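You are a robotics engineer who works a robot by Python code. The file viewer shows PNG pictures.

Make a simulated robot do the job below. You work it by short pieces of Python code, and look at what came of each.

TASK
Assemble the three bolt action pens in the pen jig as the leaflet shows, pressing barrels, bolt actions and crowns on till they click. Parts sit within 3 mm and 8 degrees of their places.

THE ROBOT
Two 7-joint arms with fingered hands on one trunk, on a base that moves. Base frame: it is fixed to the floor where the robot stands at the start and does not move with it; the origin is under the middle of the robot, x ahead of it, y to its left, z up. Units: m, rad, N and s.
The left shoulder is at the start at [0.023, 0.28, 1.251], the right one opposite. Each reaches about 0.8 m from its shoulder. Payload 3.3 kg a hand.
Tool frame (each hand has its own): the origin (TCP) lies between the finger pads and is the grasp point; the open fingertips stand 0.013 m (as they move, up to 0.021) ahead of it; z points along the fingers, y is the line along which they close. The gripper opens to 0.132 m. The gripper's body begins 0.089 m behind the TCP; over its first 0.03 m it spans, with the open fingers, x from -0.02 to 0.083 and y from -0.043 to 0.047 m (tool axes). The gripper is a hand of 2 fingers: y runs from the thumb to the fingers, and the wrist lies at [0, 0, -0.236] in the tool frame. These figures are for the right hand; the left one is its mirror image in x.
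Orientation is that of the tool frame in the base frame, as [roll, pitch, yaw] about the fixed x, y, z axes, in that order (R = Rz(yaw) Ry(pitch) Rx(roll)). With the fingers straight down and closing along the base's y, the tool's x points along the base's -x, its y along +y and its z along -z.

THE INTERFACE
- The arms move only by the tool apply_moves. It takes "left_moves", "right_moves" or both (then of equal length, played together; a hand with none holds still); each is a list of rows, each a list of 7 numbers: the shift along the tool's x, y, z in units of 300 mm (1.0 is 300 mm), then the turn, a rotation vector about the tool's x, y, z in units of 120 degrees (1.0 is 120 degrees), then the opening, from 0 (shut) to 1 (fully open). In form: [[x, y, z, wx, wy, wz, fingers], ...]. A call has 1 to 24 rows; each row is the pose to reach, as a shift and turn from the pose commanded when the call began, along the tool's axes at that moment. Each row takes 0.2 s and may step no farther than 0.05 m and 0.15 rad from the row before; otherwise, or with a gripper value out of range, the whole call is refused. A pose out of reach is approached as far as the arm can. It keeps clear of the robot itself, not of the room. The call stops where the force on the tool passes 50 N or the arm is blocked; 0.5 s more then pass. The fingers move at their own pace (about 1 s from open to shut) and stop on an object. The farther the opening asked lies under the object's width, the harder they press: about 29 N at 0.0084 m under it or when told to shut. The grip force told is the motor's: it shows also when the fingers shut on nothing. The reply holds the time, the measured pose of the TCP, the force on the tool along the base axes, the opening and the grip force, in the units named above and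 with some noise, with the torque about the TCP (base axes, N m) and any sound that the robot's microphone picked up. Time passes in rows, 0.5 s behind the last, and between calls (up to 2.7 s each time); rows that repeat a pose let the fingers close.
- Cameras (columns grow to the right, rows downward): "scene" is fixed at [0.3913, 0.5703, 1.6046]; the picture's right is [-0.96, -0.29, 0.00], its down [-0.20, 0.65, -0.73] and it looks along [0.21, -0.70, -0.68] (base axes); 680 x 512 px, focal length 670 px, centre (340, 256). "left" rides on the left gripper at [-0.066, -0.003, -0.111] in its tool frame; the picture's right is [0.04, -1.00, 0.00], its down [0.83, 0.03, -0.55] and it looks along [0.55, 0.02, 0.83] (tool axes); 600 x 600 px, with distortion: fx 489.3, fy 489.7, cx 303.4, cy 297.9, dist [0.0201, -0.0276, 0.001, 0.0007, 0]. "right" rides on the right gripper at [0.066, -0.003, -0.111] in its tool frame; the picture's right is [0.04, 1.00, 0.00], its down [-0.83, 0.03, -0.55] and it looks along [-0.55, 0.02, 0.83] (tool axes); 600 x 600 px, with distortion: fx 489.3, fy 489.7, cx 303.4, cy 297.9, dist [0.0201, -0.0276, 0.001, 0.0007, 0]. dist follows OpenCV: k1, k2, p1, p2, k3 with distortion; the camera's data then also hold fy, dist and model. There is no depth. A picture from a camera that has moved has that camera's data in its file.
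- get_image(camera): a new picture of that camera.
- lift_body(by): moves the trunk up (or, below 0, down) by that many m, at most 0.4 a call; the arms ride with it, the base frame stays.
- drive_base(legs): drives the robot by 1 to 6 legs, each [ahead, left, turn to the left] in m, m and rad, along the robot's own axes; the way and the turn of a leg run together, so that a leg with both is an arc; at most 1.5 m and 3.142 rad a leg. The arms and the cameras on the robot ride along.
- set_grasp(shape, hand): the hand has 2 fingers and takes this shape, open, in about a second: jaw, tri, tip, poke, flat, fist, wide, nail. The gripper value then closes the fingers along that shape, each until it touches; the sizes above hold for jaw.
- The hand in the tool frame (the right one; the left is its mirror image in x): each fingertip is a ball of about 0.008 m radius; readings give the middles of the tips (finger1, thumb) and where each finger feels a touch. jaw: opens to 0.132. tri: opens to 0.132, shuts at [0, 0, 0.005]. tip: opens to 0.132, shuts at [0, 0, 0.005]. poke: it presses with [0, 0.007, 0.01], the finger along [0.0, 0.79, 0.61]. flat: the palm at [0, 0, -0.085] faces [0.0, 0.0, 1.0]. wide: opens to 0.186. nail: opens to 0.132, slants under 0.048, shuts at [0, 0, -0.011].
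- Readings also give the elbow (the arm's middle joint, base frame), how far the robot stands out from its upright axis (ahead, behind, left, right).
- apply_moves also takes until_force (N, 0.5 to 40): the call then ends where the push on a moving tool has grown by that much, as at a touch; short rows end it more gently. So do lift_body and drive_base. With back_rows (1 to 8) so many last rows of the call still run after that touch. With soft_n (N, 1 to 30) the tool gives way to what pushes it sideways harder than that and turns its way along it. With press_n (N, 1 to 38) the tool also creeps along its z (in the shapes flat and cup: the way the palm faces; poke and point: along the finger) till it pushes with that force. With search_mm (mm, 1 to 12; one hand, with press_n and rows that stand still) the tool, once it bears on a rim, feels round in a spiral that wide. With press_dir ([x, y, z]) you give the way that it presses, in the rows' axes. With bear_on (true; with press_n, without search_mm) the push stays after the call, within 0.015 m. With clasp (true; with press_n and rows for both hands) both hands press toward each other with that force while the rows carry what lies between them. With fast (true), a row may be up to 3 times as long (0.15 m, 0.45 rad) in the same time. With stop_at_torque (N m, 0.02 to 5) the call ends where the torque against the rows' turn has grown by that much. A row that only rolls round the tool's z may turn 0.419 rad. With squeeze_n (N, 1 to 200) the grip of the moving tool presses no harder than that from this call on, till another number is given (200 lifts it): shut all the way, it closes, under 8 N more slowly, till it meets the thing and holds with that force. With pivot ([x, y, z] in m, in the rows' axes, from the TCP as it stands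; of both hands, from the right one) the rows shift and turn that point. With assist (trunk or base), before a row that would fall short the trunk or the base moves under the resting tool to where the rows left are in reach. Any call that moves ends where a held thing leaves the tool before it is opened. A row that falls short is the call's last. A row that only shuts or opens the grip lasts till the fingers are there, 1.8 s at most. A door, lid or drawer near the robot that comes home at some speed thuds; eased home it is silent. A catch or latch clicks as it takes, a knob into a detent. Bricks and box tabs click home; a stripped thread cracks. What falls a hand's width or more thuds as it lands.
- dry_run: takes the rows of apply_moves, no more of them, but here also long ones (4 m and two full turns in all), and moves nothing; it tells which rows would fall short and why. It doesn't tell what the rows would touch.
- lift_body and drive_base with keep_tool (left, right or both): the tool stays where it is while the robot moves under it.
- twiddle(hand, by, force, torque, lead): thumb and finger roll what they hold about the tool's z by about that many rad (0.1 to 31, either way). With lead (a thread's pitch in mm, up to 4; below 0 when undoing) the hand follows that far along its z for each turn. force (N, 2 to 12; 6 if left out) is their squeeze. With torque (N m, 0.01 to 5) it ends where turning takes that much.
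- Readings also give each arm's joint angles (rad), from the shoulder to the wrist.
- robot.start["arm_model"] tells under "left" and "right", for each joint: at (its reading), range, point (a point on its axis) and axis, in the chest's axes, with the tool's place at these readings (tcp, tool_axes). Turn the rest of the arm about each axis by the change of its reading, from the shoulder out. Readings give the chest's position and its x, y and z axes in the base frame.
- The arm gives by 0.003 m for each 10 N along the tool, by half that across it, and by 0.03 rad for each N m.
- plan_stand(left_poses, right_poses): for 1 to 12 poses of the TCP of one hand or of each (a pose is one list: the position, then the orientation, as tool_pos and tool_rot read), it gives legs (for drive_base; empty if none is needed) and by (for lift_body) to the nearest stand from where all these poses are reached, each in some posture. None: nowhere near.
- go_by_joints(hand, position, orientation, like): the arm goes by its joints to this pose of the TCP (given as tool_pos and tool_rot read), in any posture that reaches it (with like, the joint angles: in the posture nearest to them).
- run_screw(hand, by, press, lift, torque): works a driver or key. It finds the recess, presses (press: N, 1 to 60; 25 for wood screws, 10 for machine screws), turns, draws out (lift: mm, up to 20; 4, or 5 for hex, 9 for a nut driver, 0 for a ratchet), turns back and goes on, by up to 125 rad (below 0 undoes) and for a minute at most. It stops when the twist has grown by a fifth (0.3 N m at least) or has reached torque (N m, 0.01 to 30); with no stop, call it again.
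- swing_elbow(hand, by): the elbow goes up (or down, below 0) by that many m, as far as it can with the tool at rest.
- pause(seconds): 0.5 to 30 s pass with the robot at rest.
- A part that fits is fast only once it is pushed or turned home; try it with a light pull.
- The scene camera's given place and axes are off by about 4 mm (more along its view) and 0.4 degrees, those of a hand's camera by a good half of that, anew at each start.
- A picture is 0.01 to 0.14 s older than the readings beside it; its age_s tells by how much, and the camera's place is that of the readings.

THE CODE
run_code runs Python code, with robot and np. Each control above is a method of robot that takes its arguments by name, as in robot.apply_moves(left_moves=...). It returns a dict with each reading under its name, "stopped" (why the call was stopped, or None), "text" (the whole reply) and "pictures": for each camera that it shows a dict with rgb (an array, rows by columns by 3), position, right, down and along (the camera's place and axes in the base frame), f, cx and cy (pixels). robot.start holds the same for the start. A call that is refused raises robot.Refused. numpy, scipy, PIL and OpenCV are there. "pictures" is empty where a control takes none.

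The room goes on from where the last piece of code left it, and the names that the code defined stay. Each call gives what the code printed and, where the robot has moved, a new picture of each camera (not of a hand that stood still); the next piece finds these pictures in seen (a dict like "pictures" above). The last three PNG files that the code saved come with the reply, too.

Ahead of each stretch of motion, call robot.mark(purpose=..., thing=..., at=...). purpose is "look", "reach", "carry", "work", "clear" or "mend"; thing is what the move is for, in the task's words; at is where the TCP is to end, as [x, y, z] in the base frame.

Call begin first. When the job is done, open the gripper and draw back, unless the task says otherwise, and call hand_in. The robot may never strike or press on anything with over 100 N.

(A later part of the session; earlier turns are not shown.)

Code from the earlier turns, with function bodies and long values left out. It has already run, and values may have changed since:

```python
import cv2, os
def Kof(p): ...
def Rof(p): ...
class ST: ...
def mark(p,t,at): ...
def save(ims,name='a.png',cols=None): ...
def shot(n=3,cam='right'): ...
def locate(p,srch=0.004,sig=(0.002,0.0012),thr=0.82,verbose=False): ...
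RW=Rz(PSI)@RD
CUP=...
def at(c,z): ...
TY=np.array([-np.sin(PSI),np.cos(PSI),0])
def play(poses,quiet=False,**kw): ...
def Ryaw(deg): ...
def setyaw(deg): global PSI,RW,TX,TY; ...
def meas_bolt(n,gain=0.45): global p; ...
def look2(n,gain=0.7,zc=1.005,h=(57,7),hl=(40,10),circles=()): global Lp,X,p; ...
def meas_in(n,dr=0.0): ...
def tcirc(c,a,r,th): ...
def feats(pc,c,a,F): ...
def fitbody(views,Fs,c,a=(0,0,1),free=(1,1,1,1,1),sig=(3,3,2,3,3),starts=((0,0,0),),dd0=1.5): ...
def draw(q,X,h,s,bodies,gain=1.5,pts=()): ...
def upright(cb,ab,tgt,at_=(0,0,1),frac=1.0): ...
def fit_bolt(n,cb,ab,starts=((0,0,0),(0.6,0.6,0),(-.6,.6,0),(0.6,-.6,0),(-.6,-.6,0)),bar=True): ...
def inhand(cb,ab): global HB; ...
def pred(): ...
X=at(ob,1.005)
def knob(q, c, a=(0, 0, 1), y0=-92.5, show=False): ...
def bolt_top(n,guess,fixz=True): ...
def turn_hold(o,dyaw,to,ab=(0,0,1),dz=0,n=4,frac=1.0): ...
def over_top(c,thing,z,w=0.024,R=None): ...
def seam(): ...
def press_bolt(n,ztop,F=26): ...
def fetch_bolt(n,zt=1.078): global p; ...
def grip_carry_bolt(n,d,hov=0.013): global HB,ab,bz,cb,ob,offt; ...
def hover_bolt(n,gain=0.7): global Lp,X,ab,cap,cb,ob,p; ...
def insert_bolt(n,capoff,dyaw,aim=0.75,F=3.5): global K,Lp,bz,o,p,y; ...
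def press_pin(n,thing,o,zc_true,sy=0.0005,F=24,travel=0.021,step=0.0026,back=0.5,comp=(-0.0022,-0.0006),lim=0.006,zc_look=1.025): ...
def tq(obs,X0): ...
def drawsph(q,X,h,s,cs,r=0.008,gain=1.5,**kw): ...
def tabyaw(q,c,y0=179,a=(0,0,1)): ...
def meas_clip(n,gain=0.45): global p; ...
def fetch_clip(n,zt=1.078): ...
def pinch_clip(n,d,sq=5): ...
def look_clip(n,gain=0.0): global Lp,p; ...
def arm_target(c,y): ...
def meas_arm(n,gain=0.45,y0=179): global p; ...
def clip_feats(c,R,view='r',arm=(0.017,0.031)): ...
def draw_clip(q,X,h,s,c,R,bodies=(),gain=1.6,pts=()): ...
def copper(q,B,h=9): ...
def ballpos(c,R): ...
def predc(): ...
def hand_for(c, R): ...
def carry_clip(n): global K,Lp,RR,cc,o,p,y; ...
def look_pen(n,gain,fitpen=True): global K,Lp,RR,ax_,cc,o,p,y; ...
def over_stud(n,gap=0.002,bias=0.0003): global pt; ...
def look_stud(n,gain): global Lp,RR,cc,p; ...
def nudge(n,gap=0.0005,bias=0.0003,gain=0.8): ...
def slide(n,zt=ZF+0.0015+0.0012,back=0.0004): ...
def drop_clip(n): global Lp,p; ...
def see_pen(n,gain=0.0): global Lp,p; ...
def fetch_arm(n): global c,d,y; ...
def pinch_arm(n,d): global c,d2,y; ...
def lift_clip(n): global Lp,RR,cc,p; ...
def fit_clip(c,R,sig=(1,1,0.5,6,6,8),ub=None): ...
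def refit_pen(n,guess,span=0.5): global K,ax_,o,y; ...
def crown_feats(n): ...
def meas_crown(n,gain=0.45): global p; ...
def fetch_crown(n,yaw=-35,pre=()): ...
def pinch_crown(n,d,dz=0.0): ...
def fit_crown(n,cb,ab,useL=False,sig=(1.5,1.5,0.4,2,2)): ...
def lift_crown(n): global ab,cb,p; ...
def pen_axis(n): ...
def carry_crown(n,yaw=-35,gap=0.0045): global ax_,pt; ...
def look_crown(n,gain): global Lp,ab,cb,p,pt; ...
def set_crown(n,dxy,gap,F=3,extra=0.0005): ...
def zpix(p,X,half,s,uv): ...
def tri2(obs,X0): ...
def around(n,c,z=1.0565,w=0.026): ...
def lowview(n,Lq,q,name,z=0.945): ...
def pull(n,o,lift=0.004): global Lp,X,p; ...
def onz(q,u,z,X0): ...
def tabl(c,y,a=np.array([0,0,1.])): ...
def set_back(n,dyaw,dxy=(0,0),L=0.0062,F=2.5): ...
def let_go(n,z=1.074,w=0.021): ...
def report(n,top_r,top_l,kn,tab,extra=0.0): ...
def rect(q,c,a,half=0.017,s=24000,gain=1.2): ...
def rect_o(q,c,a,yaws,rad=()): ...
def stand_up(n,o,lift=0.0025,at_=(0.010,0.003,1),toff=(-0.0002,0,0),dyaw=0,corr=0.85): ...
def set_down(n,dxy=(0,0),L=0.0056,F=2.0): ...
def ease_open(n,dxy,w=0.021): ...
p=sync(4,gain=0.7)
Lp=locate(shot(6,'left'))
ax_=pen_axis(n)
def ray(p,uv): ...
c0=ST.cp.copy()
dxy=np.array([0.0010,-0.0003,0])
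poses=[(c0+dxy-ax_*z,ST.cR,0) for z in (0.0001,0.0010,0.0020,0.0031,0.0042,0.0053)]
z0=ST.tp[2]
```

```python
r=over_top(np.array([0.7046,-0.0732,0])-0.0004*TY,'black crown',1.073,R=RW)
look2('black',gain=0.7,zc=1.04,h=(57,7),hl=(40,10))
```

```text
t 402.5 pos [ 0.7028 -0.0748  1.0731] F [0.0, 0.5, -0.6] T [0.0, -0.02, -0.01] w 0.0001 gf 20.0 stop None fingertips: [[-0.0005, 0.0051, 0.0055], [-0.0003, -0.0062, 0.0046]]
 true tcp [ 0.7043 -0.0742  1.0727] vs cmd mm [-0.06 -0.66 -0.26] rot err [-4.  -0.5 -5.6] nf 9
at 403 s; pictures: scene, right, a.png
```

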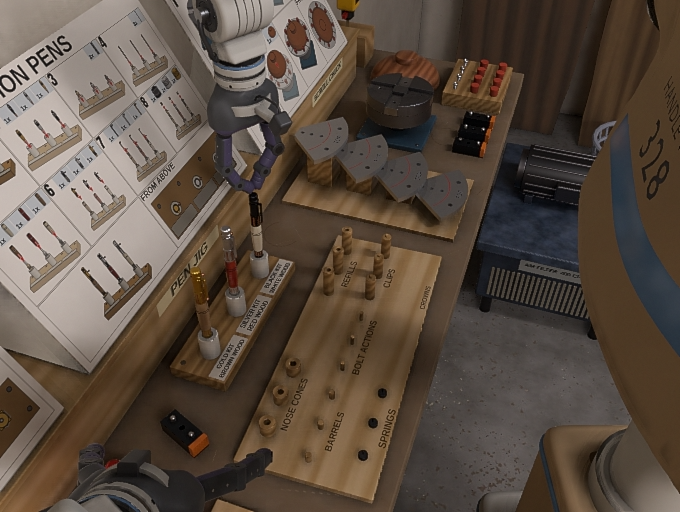

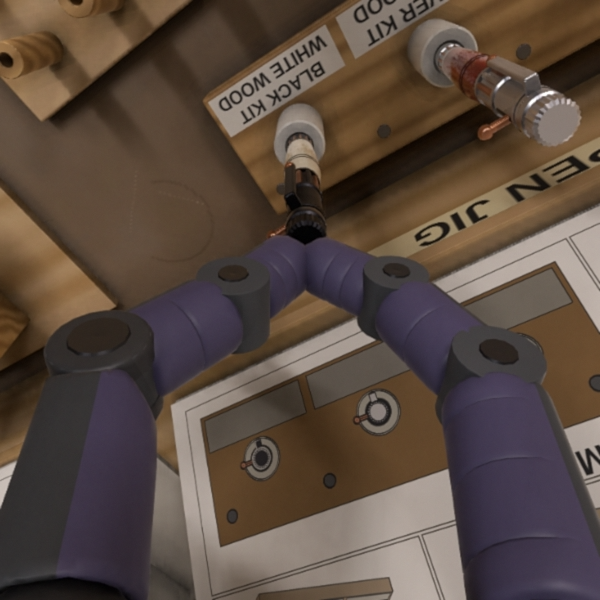

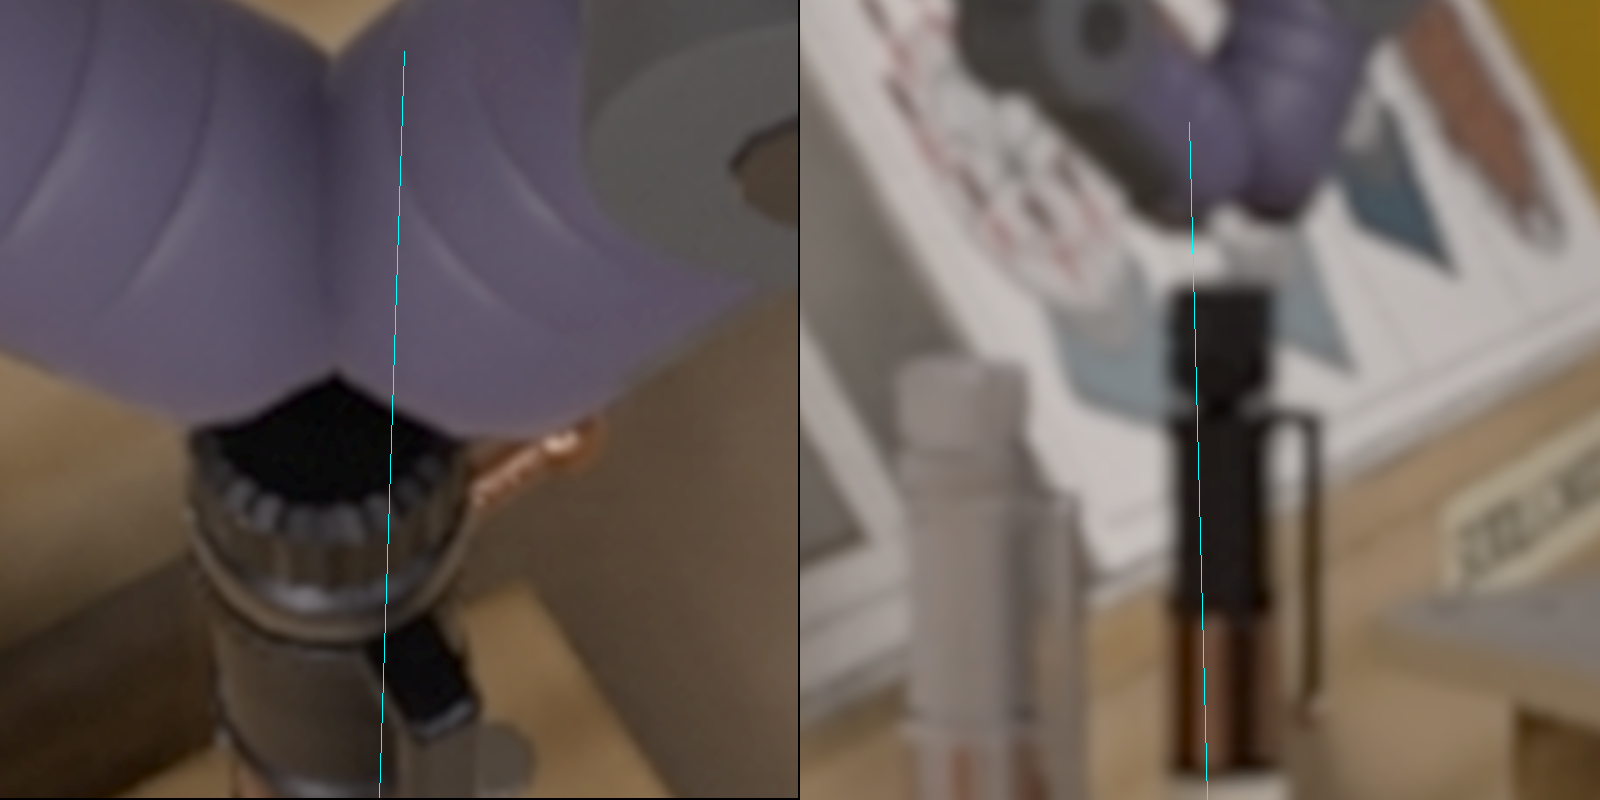

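```python
o=report('black',(327,400),(420,282),(566,430),(440,722),0.0012)
a=o-at(CUP['black'],0.918); a/=np.linalg.norm(a)
pp=locate(shot(10))
save([rect_o(pp,o-a*0.0134,a,[177.45],[0.00615]),rect_o(pp,o-a*0.0208,a,[267.45],[0.0065,0.0135])],'b.png')
s_=onz(p,zpix(p,X,57,7,(332,230)),ST.tp[2]-0.005,X); sy=(s_-ST.tp)@TY; print('seam',sy)
```

```text
top [ 0.7043 -0.0732  1.0533] off [-4.18  6.4 ] res [-0.03 -0.03  0.19  0.06]
knob r 13.58 yaw 271.2
tab r 10.68 yaw 173.4
seam 0.0006150155312072744
at 403 s; pictures: b.png
```

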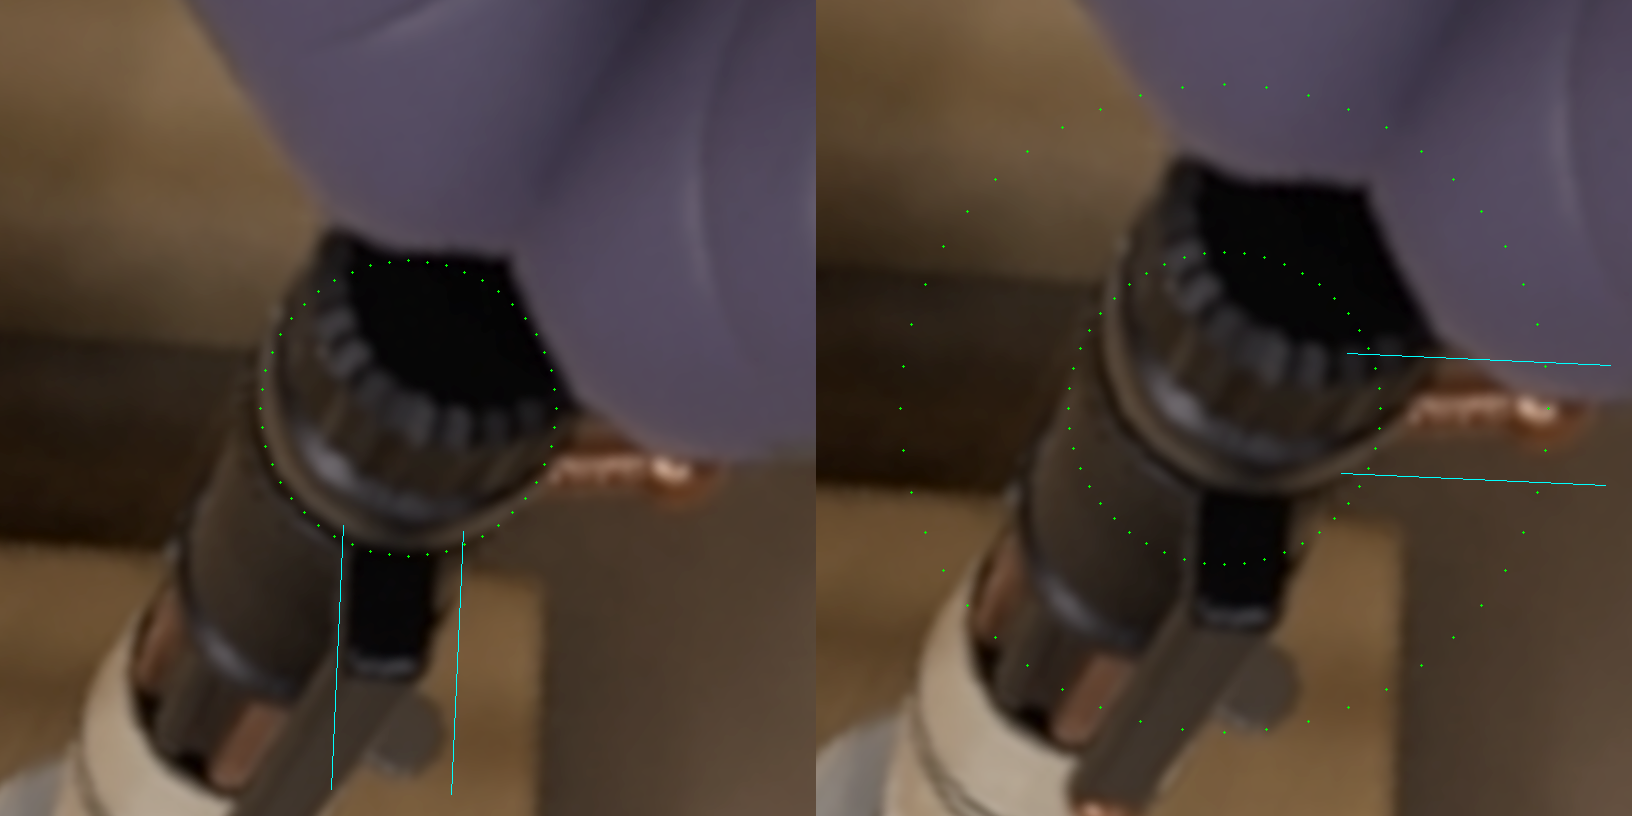

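```python
pp=locate(shot(24))
im,n_,s_=rect(pp,o-a*0.0134,a,gain=1.0); G=im.astype(float).mean(2)
def cross(row,x0,x1):
    seg=row[x0:x1] if x1>x0 else row[x0:x1:-1]; g_=np.gradient(cv2.GaussianBlur(seg[None].astype(np.float32),(0,0),2)[0]); g_=np.clip(g_,0,None)**3
    k=(g_*np.arange(len(g_))).sum()/g_.sum(); return x0+k*(1 if x1>x0 else -1)
ys=np.arange(565,650,6)
Lx=np.array([cross(G[y],380,335) for y in ys]); Rx=np.array([cross(G[y],400,452) for y in ys])
print(Lx.round(1)); print(Rx.round(1))
print('left',180+np.degrees(np.arctan(np.polyfit(ys,Lx,1)[0])),'right',180+np.degrees(np.arctan(np.polyfit(ys[5:],Rx[5:],1)[0])))
xs=np.arange(362,410,4); Ey=np.array([cross(G[:,x],640,672) for x in xs]); print(Ey.round(1),180-np.degrees(np.arctan(np.polyfit(xs,Ey,1)[0])))
save([np.ascontiguousarray((255*(np.clip(im/110.,0,1))**0.7).astype(np.uint8))],'b.png')
```

```text
[349.1 348.8 348.3 348.  347.7 347.7 347.3 346.8 346.4 346.1 346.3 346.  345.3 344.7 347. ]
[438.4 438.7 438.1 436.9 436.  435.1 434.1 435.7 443.3 442.8 440.3 436.7 433.9 432.7 431.6]
left 177.58869541847258 right 175.79744689202755
[658.8 658.9 658.6 658.6 659.2 660.1 660.1 659.6 659.  658.6 658.4 658.2] 180.30177077045414
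at 403 s; pictures: b.png
```

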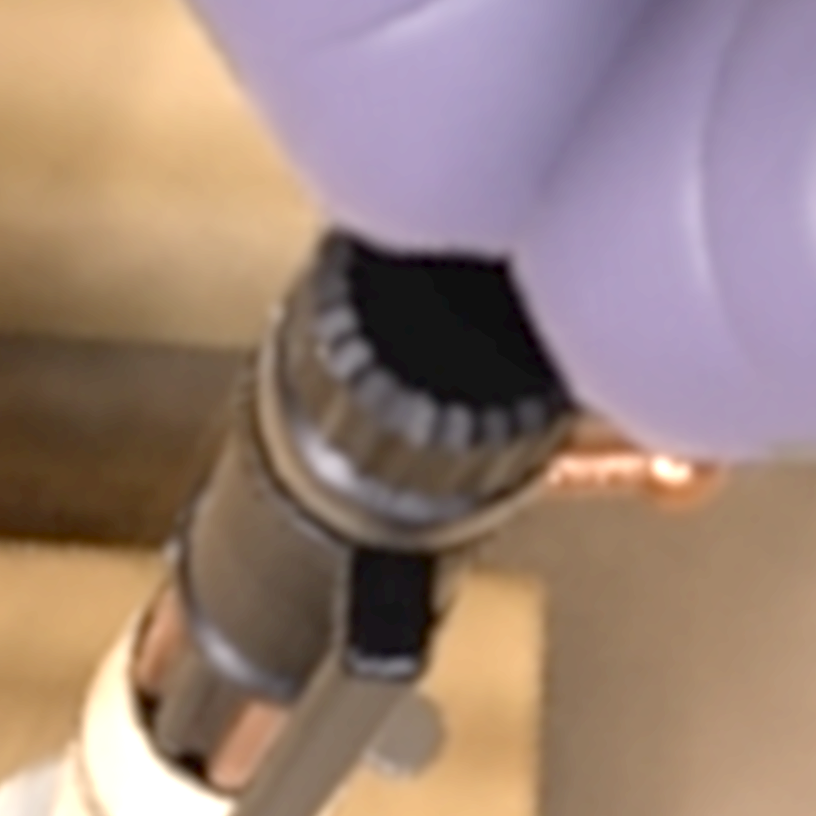

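```python
r=press_pin('black','black crown',o,o[2]+0.0138,sy=sy,F=24,back=0.1,lim=0.008,zc_look=1.04,comp=(-0.0026,-0.0012))
print(r['stopped'],[l for l in r['text'].split('\n') if 'heard' in l or 'sound' in l])
```

```text
top [ 0.7043 -0.0732  1.0533] off axis [-4.18  6.4 ] vs seam TX,TY 0.5592766895259367 0.1998310596800057
t 404.7 pos [ 0.7051 -0.0747  1.0647] F [-0.1, 0.3, 4.9] T [-0.03, -0.05, 0.0] w 0.0001 gf 7.6 stop stopped in row 8 (right hand): the force on the tool changed by as much as was asked; the commanded pose now lies on the row's line, as far along as the tool got fingertips: [[-0.0005, 0.0051, 0.0055], [-0.0003, -0.0062, 0.0046]] | heard: snap
 true tcp [ 0.706  -0.0737  1.0659] vs cmd mm [3.61 1.47 0.74] rot err [-0.2 -9.1 -6.4] nf 9
stopped in row 8 (right hand): the force on the tool changed by as much as was asked; the commanded pose now lies on the row's line, as far along as the tool got ['heard: snap']
at 405 s; pictures: scene, right, a.png
```

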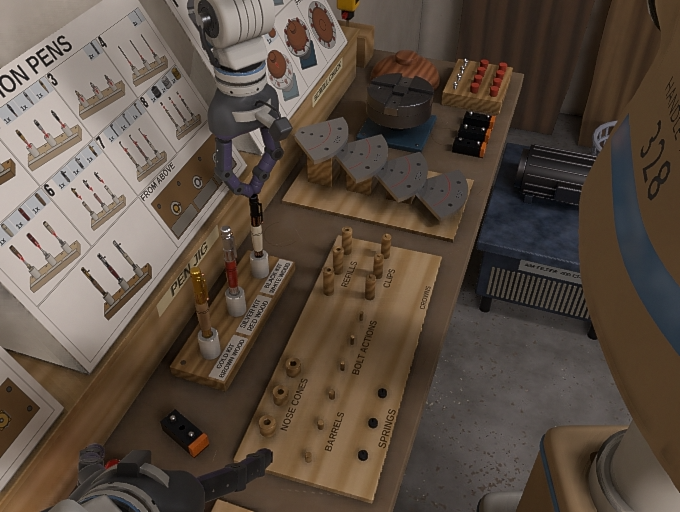

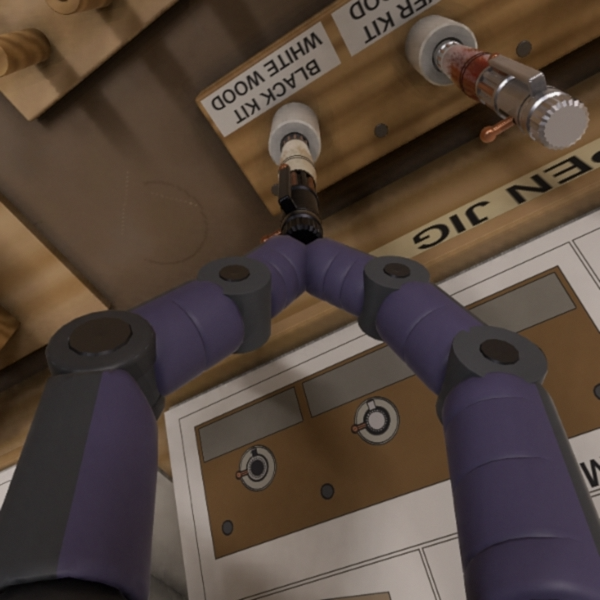

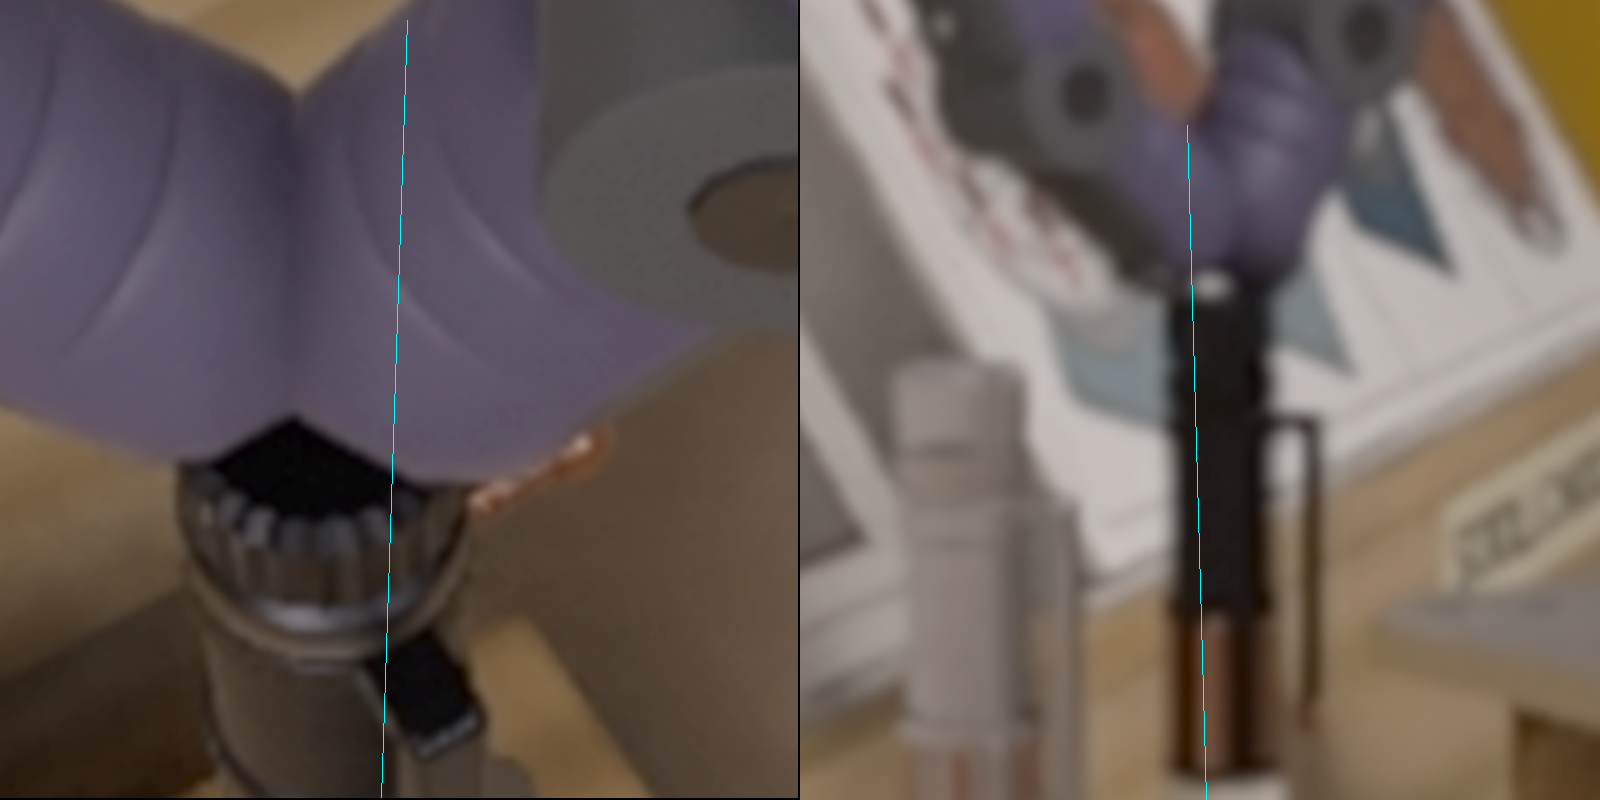

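```python
r=around('black',np.array([0.7050,-0.0725,0]),z=1.0545,w=0.024)
look2('black',gain=0.7,zc=1.04,h=(57,7),hl=(40,10))
```

```text
t 406.2 pos [ 0.704  -0.0745  1.0533] F [0.5, -0.1, 0.0] T [0.03, -0.01, -0.02] w 0.0231 gf 0.0 stop None fingertips: [[-0.0001, 0.0202, 0.0049], [-0.0004, -0.0213, 0.0046]]
 true tcp [ 0.7048 -0.0743  1.0538] vs cmd mm [ 0.01 -1.43 -0.71] rot err [-1.4 -1.2 -4.9] nf 8
at 406 s; pictures: scene, right, a.png
```

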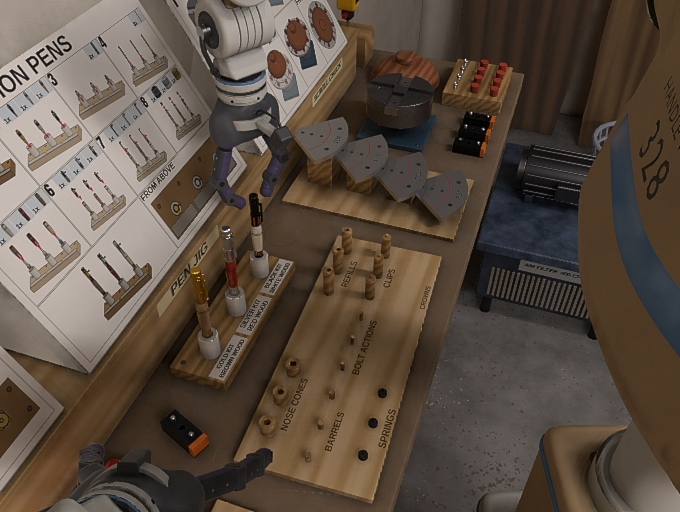

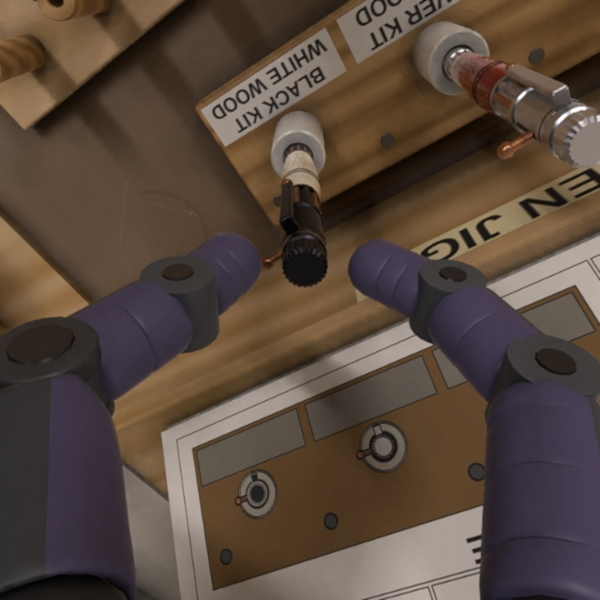

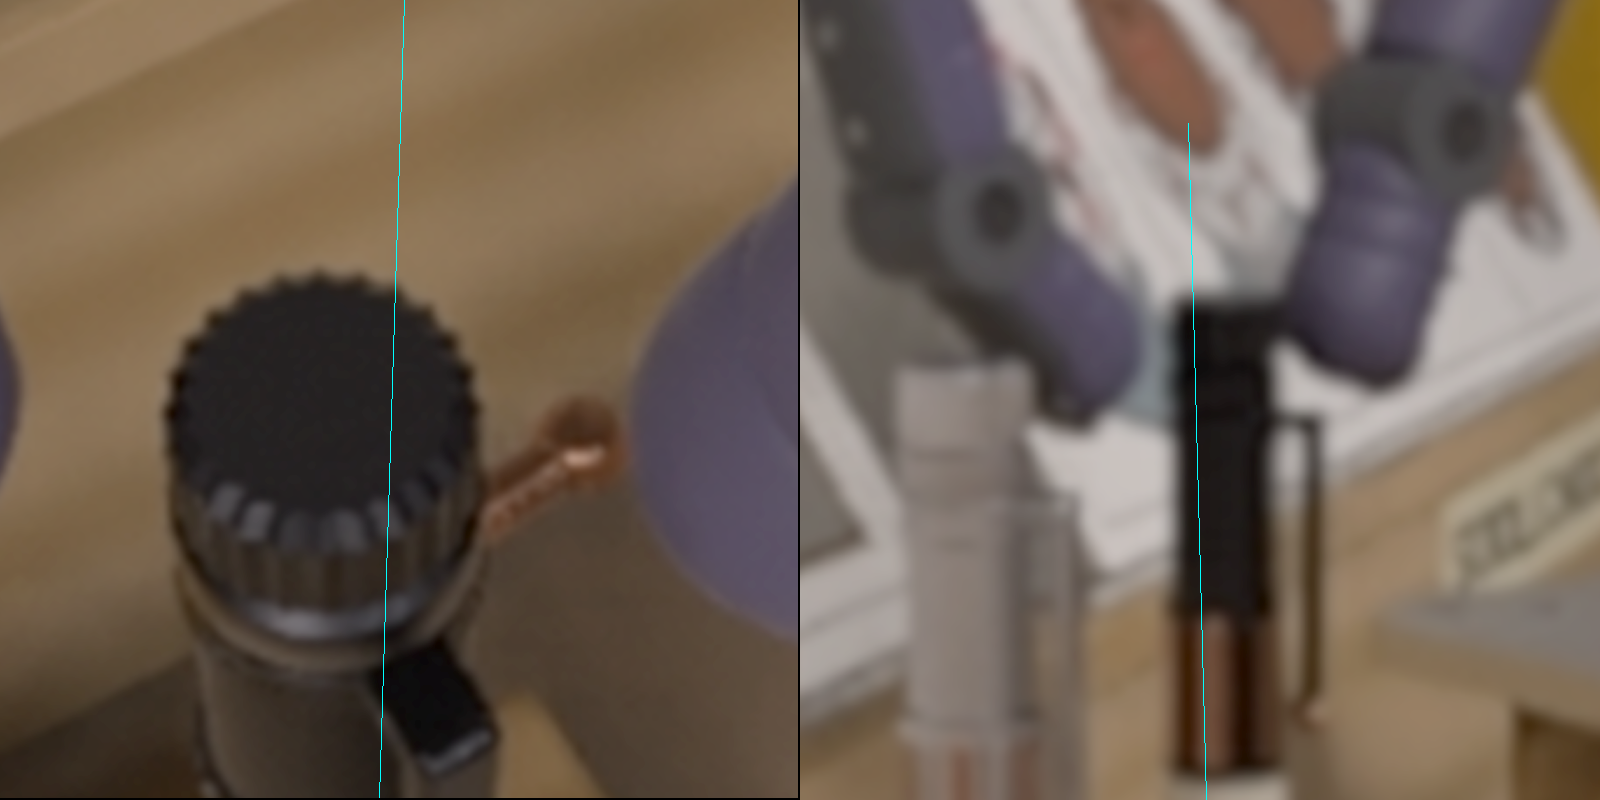

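```python
o=report('black',(323,400),(425,297),(582,440),(461,750))
L0=Lp; p0=p
mark('work','black crown',at(CUP['black'],1.058))
r=stand_up('black',o,lift=0.003,dyaw=-1.5,toff=(-0.0004,0,0))
save([lowview('black',L0,p0,'')[1],lowview('black',Lp,p,'')[1]],'c.png')
```

```text
top [ 0.704  -0.0733  1.0519] off [-4.46  6.34] res [-0.05 -0.06  0.43  0.17]
knob r 13.66 yaw 272.8
tab r 10.74 yaw 176.3
t 407.7 pos [ 0.7033 -0.0741  1.0536] F [0.0, 0.5, 0.2] T [0.0, 0.01, -0.04] w 0.0076 gf 5.7 stop None fingertips: [[-0.0002, 0.012, 0.0055], [-0.0001, -0.0126, 0.005]] | touch: [[-0.0004, 0.0064, 0.0059], [-0.0007, -0.0063, 0.0065]]
t 409.4 pos [ 0.7054 -0.0809  1.0575] F [-0.5, -0.6, -1.5] T [0.02, 0.0, 0.01] w 0.0074 gf 6.0 stop None fingertips: [[-0.0002, 0.012, 0.0055], [-0.0001, -0.0126, 0.005]] | touch: [[0.0004, 0.0058, 0.0065], [-0.0013, -0.006, 0.0048]]
 true tcp [ 0.7071 -0.0802  1.0579] vs cmd mm [-0.96 -0.69  0.76] rot err [-1.4  1.2 -0.6] nf 8
at 411 s; pictures: scene, right, a.png, b.png, c.png
```

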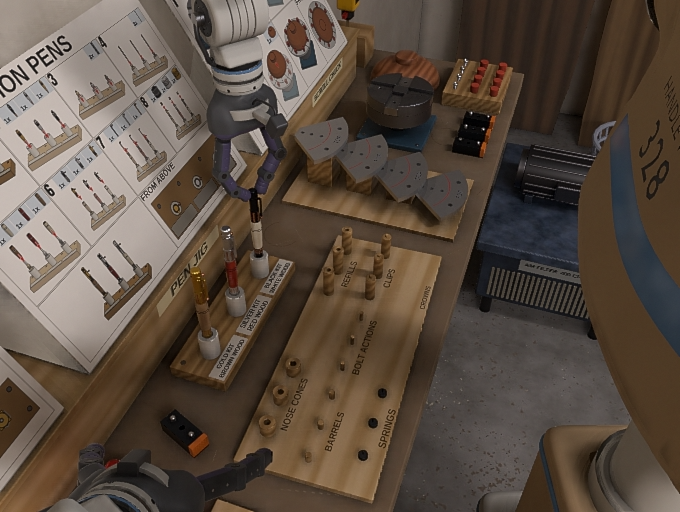

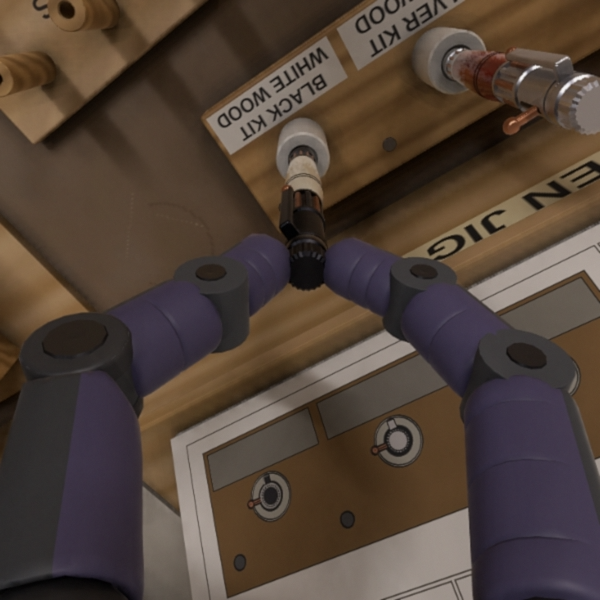

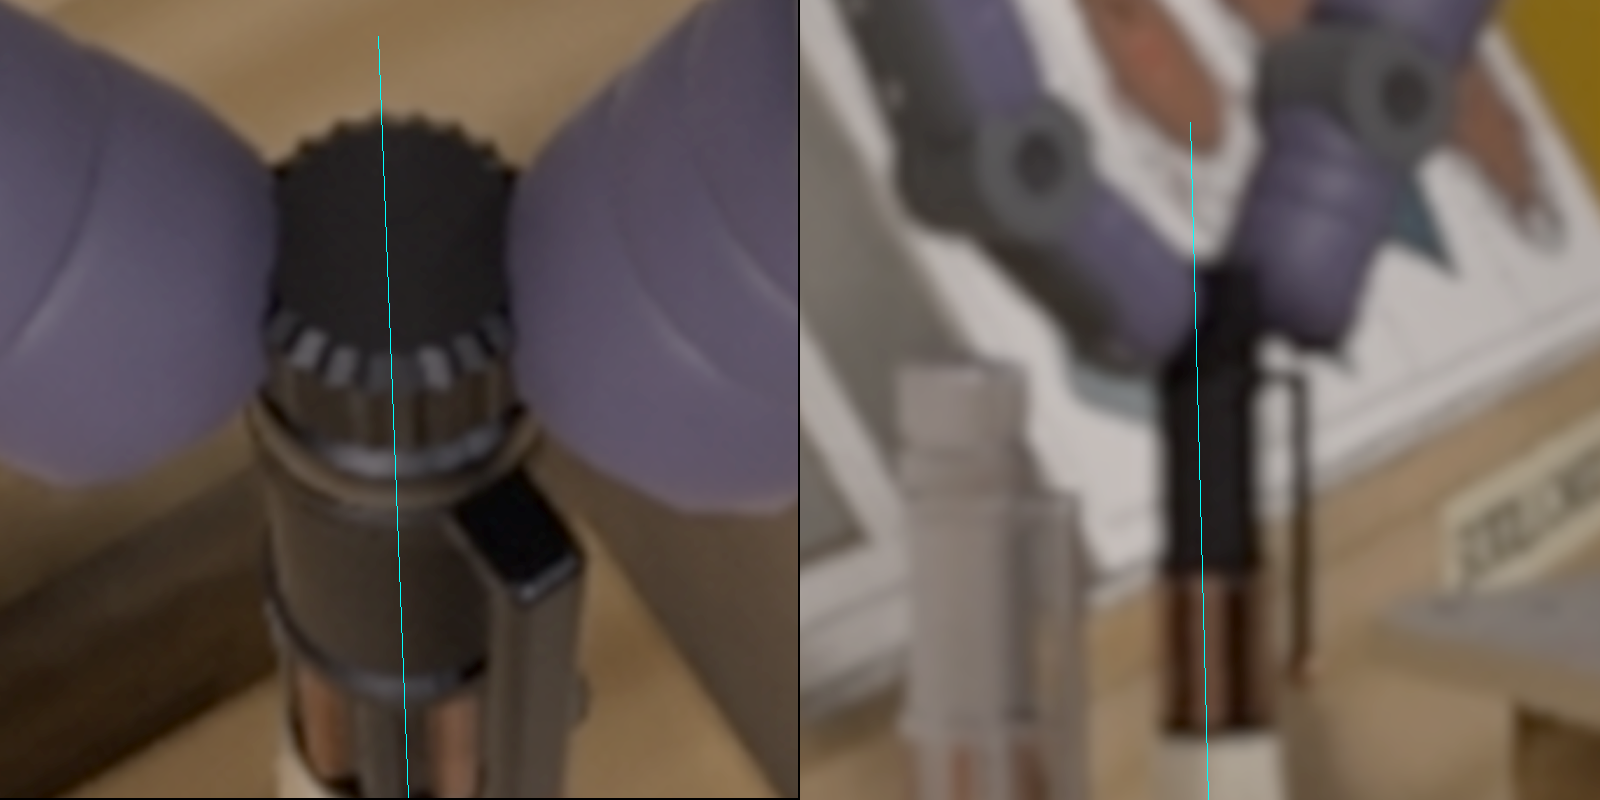

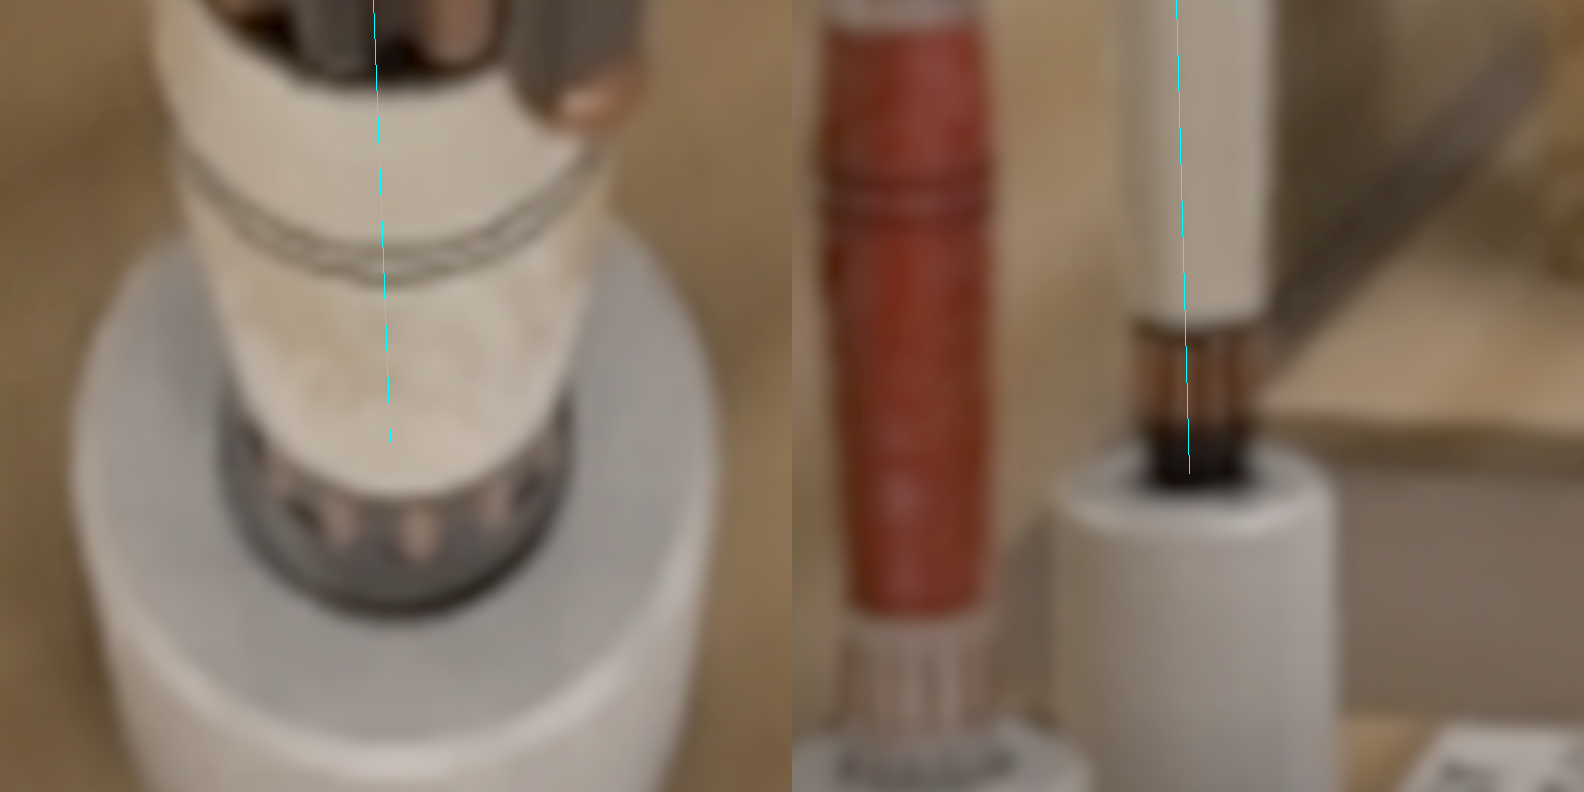

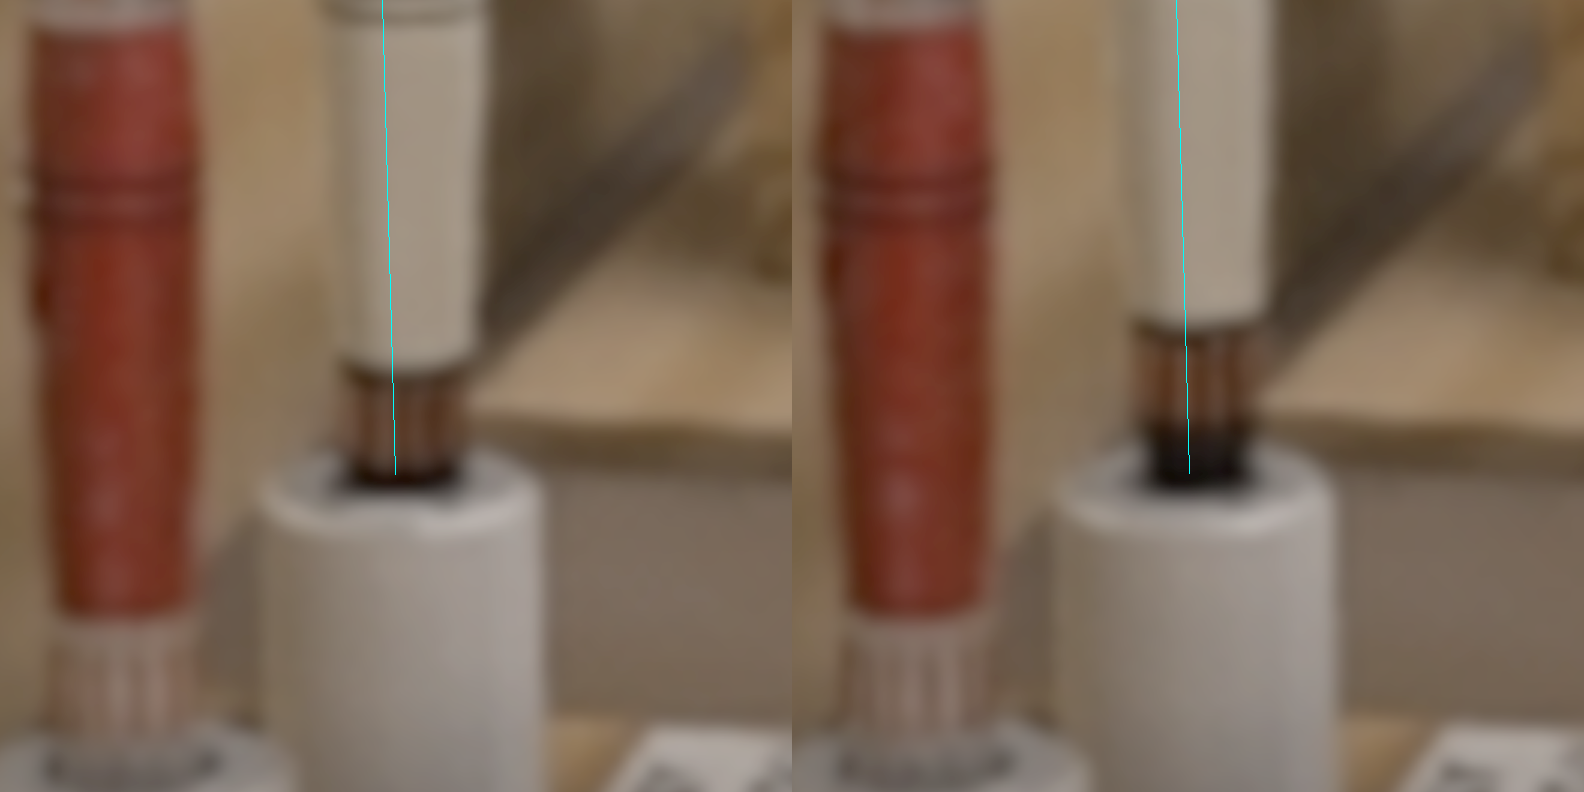

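```python
o2=report('black',(392,238),(408,262),None,(552,579))
a=np.array([0,0,1.]); pp=locate(shot(10))
save([rect_o(pp,o2-a*0.0122,a,[177.45],[0.00615]),rect_o(p0,o-a*0.0122+np.array([0.0004,-0.00055,0]),a,[177.45],[0.00615])],'b.png')
```

```text
top [ 0.7081 -0.0796  1.0551] off [-0.45 -0.01] res [-0.1  -0.1   0.76  0.26]
tab r 11.16 yaw 180.4
at 411 s; pictures: b.png
```

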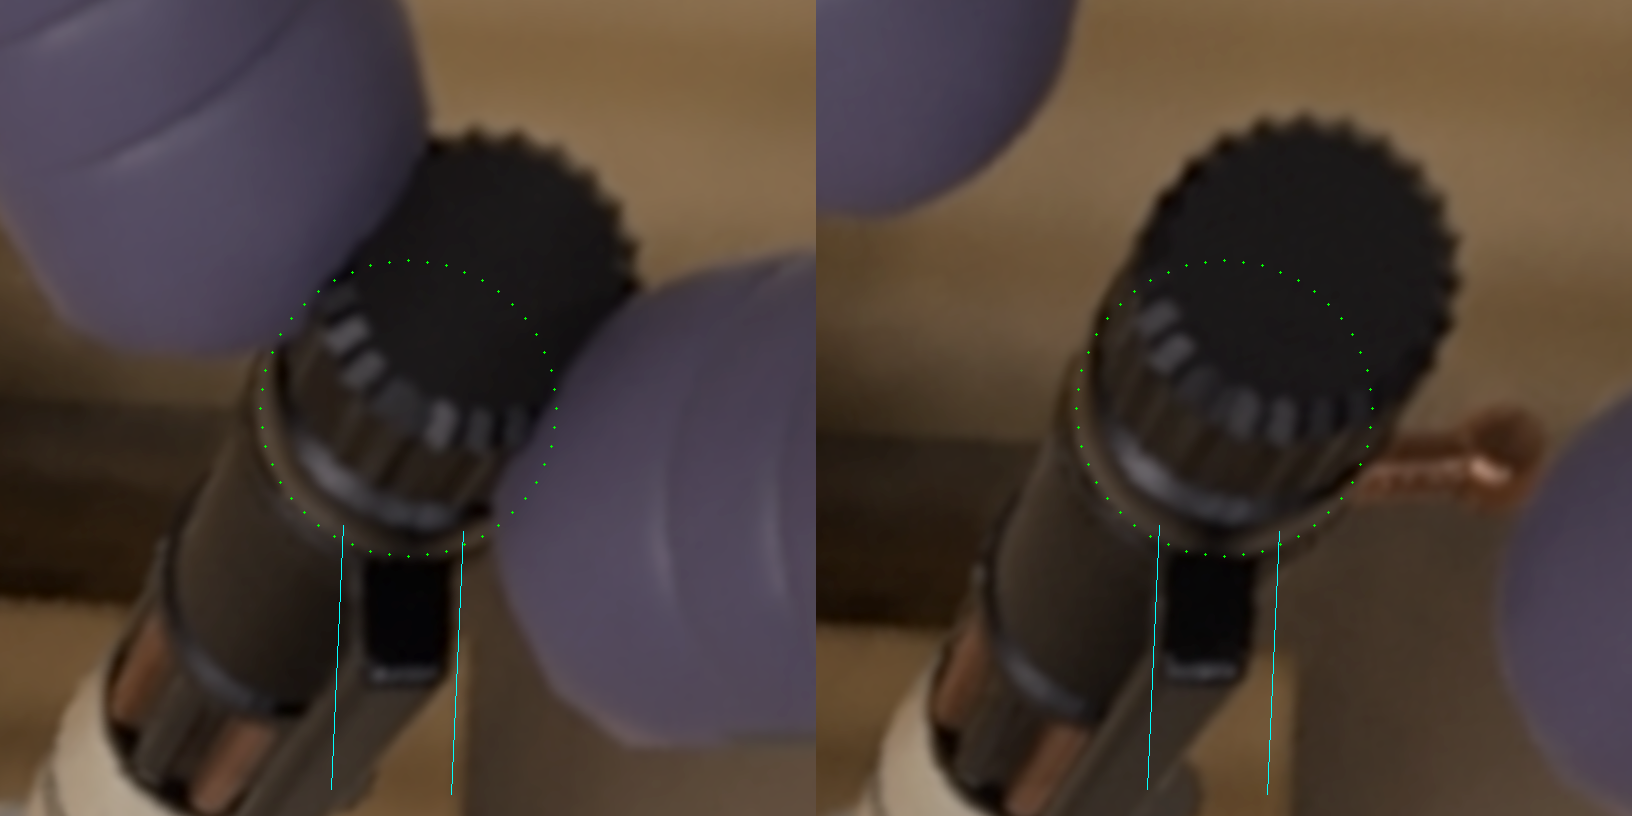

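```python
r=set_back('black',-5.8,dxy=(0.0003,0.0),L=0.006,F=2.0)
save(lowview('black',Lp,p,''),'b.png')
```

```text
t 412.3 pos [ 0.7071 -0.0802  1.0533] F [-0.5, -0.8, 0.2] T [0.02, 0.0, -0.01] w 0.0074 gf 6.2 stop stopped in row 5 (right hand): the force on the tool changed by as much as was asked; the commanded pose now lies on the row's line, as far along as the tool got fingertips: [[-0.0002, 0.012, 0.0055], [-0.0001, -0.0126, 0.005]] | touch: [[0.0013, 0.0071, 0.006], [-0.0011, -0.0052, 0.0043]]
 true tcp [ 0.7064 -0.0793  1.0542] vs cmd mm [-0.7   0.9   0.95] rot err [0.8 1.2 1.6] nf 8
at 412 s; pictures: scene, right, a.png, b.png
```

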